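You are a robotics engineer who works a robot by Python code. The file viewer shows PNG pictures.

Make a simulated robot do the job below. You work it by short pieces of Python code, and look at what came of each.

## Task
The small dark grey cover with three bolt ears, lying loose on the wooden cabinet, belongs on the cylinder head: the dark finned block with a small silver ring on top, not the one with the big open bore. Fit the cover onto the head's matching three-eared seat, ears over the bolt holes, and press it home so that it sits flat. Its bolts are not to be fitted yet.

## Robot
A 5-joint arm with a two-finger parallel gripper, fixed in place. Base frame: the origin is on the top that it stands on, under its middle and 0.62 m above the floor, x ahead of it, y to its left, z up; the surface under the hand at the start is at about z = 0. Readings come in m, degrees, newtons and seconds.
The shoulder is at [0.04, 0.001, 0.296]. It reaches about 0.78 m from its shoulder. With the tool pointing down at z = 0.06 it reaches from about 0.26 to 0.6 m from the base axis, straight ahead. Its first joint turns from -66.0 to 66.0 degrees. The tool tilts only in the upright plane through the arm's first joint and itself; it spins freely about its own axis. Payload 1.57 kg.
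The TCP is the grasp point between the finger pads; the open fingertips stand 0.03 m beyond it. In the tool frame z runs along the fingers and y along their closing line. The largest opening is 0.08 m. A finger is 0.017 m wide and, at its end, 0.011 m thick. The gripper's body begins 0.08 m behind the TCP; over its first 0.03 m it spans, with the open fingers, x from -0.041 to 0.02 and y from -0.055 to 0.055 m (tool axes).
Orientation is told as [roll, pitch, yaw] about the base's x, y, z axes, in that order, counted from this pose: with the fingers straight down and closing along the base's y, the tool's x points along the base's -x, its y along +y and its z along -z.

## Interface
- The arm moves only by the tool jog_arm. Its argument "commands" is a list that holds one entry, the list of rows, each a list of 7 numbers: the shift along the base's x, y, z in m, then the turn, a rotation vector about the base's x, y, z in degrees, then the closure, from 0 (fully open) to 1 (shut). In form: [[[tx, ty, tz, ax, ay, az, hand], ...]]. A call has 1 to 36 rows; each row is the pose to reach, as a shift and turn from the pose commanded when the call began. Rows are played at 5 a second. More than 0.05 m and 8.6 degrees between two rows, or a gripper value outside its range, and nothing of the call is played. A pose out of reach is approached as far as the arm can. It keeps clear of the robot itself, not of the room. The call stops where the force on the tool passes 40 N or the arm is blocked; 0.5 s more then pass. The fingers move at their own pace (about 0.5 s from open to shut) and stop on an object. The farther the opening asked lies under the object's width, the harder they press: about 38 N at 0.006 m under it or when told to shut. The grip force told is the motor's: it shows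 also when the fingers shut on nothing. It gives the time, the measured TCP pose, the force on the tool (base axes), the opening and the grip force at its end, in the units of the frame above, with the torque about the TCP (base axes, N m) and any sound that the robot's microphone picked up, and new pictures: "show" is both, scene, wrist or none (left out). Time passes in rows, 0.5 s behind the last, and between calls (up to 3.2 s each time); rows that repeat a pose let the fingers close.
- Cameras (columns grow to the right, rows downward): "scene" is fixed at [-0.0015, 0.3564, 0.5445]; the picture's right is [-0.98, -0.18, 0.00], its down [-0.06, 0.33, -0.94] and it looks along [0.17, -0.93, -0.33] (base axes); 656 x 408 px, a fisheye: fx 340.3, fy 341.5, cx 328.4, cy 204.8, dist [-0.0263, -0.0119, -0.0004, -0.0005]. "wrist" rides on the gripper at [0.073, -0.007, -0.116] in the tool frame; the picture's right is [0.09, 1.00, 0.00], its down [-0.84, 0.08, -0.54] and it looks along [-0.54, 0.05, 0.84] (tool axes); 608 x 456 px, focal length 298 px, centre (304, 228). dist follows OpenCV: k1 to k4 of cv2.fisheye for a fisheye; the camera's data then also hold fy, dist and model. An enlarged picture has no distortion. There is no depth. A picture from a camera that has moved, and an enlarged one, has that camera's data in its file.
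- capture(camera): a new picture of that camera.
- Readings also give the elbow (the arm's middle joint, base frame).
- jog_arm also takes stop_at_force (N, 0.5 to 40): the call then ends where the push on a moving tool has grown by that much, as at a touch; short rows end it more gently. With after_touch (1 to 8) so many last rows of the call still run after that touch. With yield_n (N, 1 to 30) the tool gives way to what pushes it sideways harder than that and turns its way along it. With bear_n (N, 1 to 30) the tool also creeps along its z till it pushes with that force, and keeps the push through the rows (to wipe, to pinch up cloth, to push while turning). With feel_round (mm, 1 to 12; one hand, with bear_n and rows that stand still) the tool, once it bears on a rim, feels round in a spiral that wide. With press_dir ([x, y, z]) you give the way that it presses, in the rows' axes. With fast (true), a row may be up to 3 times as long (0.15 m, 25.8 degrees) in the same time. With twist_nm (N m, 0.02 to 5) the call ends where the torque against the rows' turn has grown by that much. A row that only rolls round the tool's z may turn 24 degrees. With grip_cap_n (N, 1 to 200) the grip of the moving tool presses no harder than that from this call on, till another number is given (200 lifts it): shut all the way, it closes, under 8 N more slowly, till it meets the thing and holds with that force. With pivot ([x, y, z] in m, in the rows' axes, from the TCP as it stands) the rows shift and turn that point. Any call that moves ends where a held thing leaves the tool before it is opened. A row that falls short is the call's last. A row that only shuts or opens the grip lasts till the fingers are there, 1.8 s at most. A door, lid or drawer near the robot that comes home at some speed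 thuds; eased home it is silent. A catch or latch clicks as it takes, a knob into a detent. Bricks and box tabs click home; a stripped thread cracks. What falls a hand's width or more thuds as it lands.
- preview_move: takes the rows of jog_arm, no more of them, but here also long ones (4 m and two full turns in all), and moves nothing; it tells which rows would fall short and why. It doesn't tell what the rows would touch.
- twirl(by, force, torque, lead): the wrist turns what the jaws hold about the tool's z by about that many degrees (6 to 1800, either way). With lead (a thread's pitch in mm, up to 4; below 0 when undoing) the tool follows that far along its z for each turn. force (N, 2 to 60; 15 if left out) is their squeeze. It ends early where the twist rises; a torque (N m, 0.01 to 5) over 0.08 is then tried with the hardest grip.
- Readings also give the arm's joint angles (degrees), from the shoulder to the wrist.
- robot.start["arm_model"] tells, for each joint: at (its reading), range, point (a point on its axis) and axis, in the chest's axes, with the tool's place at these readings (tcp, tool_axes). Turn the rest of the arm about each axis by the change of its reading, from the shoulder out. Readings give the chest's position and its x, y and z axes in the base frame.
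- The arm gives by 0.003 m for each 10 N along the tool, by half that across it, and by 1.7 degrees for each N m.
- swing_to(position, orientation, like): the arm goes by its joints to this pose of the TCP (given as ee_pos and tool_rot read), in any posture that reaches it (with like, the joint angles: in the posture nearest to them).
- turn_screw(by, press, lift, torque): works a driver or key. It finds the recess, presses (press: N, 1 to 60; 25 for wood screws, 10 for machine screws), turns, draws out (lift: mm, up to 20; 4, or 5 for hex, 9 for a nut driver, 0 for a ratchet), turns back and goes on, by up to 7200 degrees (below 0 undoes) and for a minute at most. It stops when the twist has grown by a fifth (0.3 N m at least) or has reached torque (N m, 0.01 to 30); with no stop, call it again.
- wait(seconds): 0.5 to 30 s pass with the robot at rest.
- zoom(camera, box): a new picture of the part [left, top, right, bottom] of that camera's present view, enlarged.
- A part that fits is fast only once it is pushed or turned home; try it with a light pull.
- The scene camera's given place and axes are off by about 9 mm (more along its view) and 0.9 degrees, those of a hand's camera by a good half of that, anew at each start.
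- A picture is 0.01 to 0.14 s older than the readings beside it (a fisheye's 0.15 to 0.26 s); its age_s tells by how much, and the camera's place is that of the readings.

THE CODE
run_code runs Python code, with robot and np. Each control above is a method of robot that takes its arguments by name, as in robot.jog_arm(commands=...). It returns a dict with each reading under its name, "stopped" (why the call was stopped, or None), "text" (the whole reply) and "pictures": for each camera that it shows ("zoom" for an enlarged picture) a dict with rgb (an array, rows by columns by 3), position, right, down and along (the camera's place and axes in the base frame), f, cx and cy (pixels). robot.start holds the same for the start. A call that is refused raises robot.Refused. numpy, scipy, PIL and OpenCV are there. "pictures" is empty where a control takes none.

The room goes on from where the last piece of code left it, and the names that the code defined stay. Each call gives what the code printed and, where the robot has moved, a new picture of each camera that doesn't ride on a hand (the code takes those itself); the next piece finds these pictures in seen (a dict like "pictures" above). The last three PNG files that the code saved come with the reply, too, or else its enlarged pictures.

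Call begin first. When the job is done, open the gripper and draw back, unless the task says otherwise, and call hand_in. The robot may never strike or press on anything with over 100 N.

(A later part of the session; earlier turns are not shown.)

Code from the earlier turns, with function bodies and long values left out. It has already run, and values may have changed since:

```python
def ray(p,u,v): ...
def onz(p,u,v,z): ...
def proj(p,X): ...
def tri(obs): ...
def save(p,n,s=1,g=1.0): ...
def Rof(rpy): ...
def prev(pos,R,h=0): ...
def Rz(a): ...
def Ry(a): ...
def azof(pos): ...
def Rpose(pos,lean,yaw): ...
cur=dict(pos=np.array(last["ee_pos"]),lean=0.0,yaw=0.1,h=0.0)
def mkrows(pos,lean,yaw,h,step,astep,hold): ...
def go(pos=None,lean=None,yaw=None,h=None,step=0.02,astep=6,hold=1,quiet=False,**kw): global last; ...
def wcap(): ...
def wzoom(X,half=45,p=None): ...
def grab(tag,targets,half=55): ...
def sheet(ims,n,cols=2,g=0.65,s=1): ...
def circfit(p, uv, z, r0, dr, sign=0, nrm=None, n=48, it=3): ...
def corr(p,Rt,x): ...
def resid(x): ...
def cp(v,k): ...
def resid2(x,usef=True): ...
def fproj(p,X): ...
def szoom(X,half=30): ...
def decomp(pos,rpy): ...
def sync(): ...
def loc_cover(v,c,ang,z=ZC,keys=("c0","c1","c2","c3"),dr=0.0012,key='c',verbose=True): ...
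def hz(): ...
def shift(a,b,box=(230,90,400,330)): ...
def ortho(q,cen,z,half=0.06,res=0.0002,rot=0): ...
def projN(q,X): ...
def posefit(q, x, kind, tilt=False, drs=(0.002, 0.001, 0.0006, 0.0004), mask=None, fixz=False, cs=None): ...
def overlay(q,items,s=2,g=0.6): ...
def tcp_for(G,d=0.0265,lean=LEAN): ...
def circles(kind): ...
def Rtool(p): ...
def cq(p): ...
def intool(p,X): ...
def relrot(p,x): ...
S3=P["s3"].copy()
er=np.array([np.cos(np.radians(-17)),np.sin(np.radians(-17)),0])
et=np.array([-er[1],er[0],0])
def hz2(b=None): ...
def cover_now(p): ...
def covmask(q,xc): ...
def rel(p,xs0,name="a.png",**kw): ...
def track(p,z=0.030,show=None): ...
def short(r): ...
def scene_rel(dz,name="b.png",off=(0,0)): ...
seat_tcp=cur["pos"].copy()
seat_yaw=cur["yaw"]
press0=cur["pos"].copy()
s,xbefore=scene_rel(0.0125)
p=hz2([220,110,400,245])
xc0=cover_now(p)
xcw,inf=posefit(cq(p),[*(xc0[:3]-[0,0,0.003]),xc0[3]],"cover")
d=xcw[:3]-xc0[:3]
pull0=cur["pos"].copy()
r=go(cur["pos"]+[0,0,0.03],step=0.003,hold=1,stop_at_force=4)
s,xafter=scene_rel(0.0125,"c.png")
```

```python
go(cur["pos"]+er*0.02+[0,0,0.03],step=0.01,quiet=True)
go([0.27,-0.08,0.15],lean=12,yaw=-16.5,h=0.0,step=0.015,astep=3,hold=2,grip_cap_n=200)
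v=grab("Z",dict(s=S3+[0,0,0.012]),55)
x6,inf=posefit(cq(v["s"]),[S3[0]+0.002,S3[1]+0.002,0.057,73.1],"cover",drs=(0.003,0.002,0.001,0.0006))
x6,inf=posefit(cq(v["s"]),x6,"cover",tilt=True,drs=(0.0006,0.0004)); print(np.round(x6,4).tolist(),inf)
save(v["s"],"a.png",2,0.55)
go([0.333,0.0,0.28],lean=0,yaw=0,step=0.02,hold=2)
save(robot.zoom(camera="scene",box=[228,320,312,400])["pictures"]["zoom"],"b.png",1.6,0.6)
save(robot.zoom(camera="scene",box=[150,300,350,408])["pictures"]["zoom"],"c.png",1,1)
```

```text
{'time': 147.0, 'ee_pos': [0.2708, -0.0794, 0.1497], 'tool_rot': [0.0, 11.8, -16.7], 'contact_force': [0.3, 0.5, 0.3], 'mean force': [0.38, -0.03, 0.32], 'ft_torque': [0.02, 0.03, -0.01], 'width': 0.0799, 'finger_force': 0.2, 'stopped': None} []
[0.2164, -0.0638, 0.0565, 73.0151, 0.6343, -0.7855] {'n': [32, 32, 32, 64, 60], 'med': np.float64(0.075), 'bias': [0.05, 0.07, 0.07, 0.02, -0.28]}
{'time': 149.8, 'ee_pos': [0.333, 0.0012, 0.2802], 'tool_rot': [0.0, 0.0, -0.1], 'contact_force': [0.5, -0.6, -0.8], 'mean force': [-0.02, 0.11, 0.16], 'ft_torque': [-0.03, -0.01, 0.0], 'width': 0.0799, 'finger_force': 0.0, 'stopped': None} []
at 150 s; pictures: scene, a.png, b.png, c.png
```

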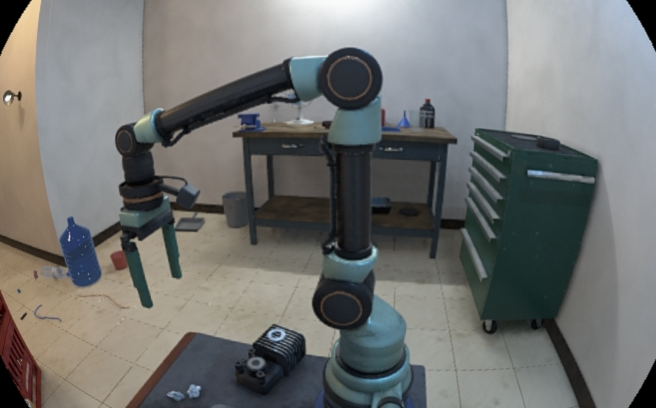

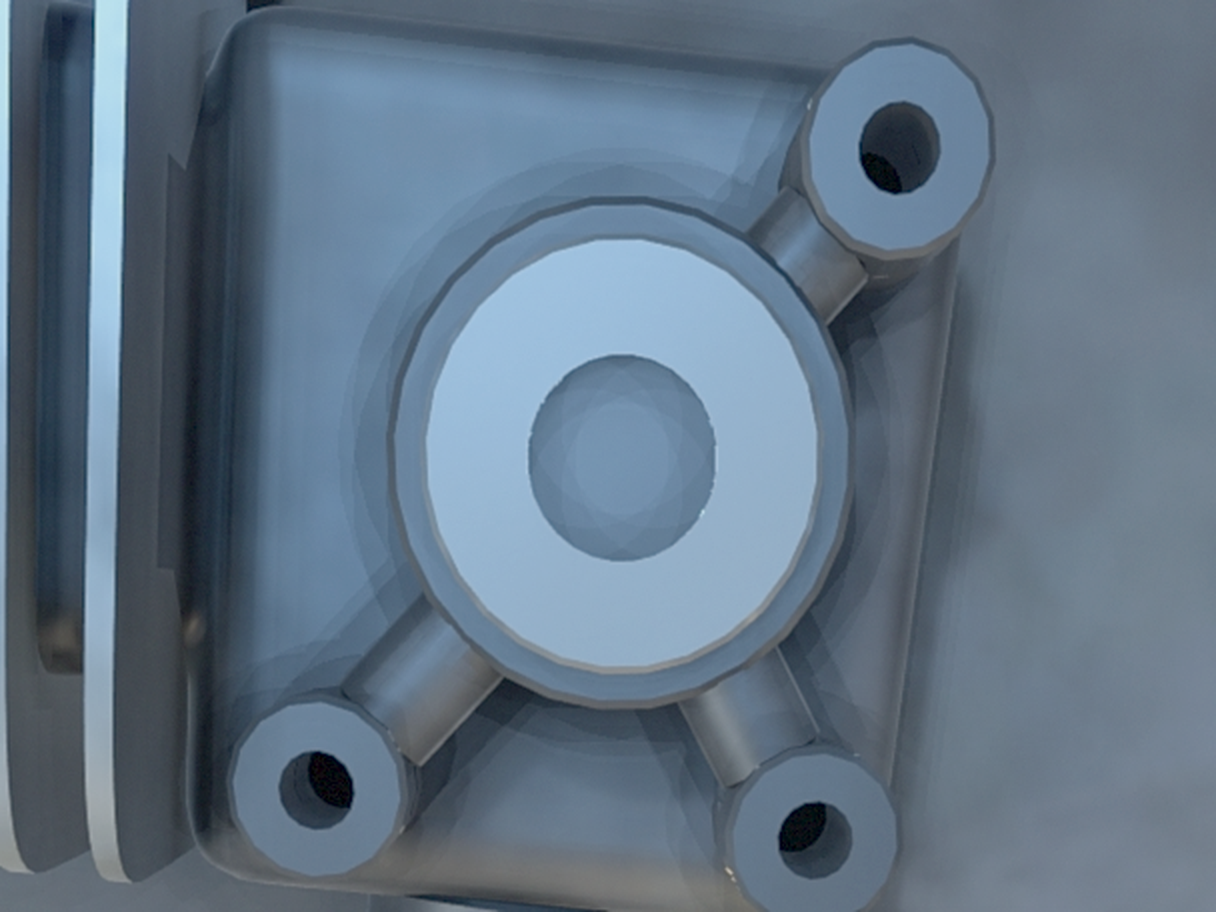

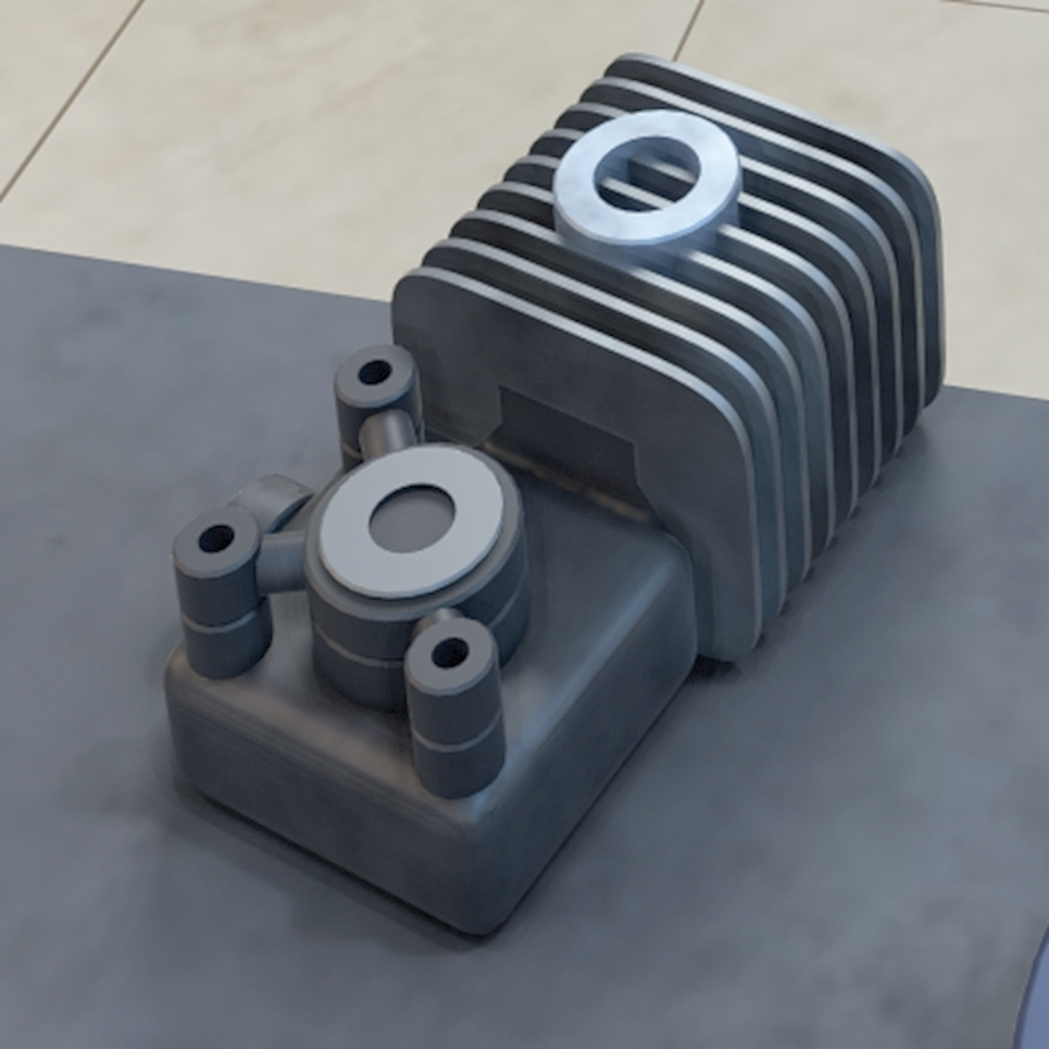

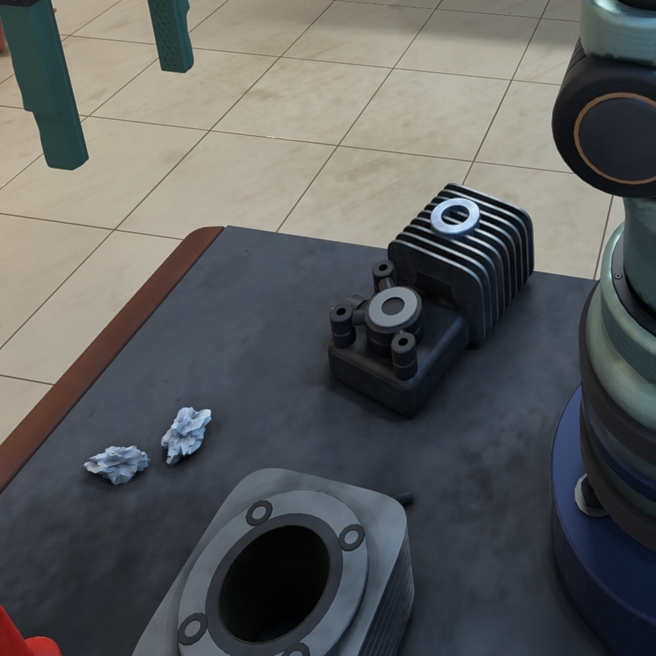

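Request:
hand_in()

```text
Handed in.
```

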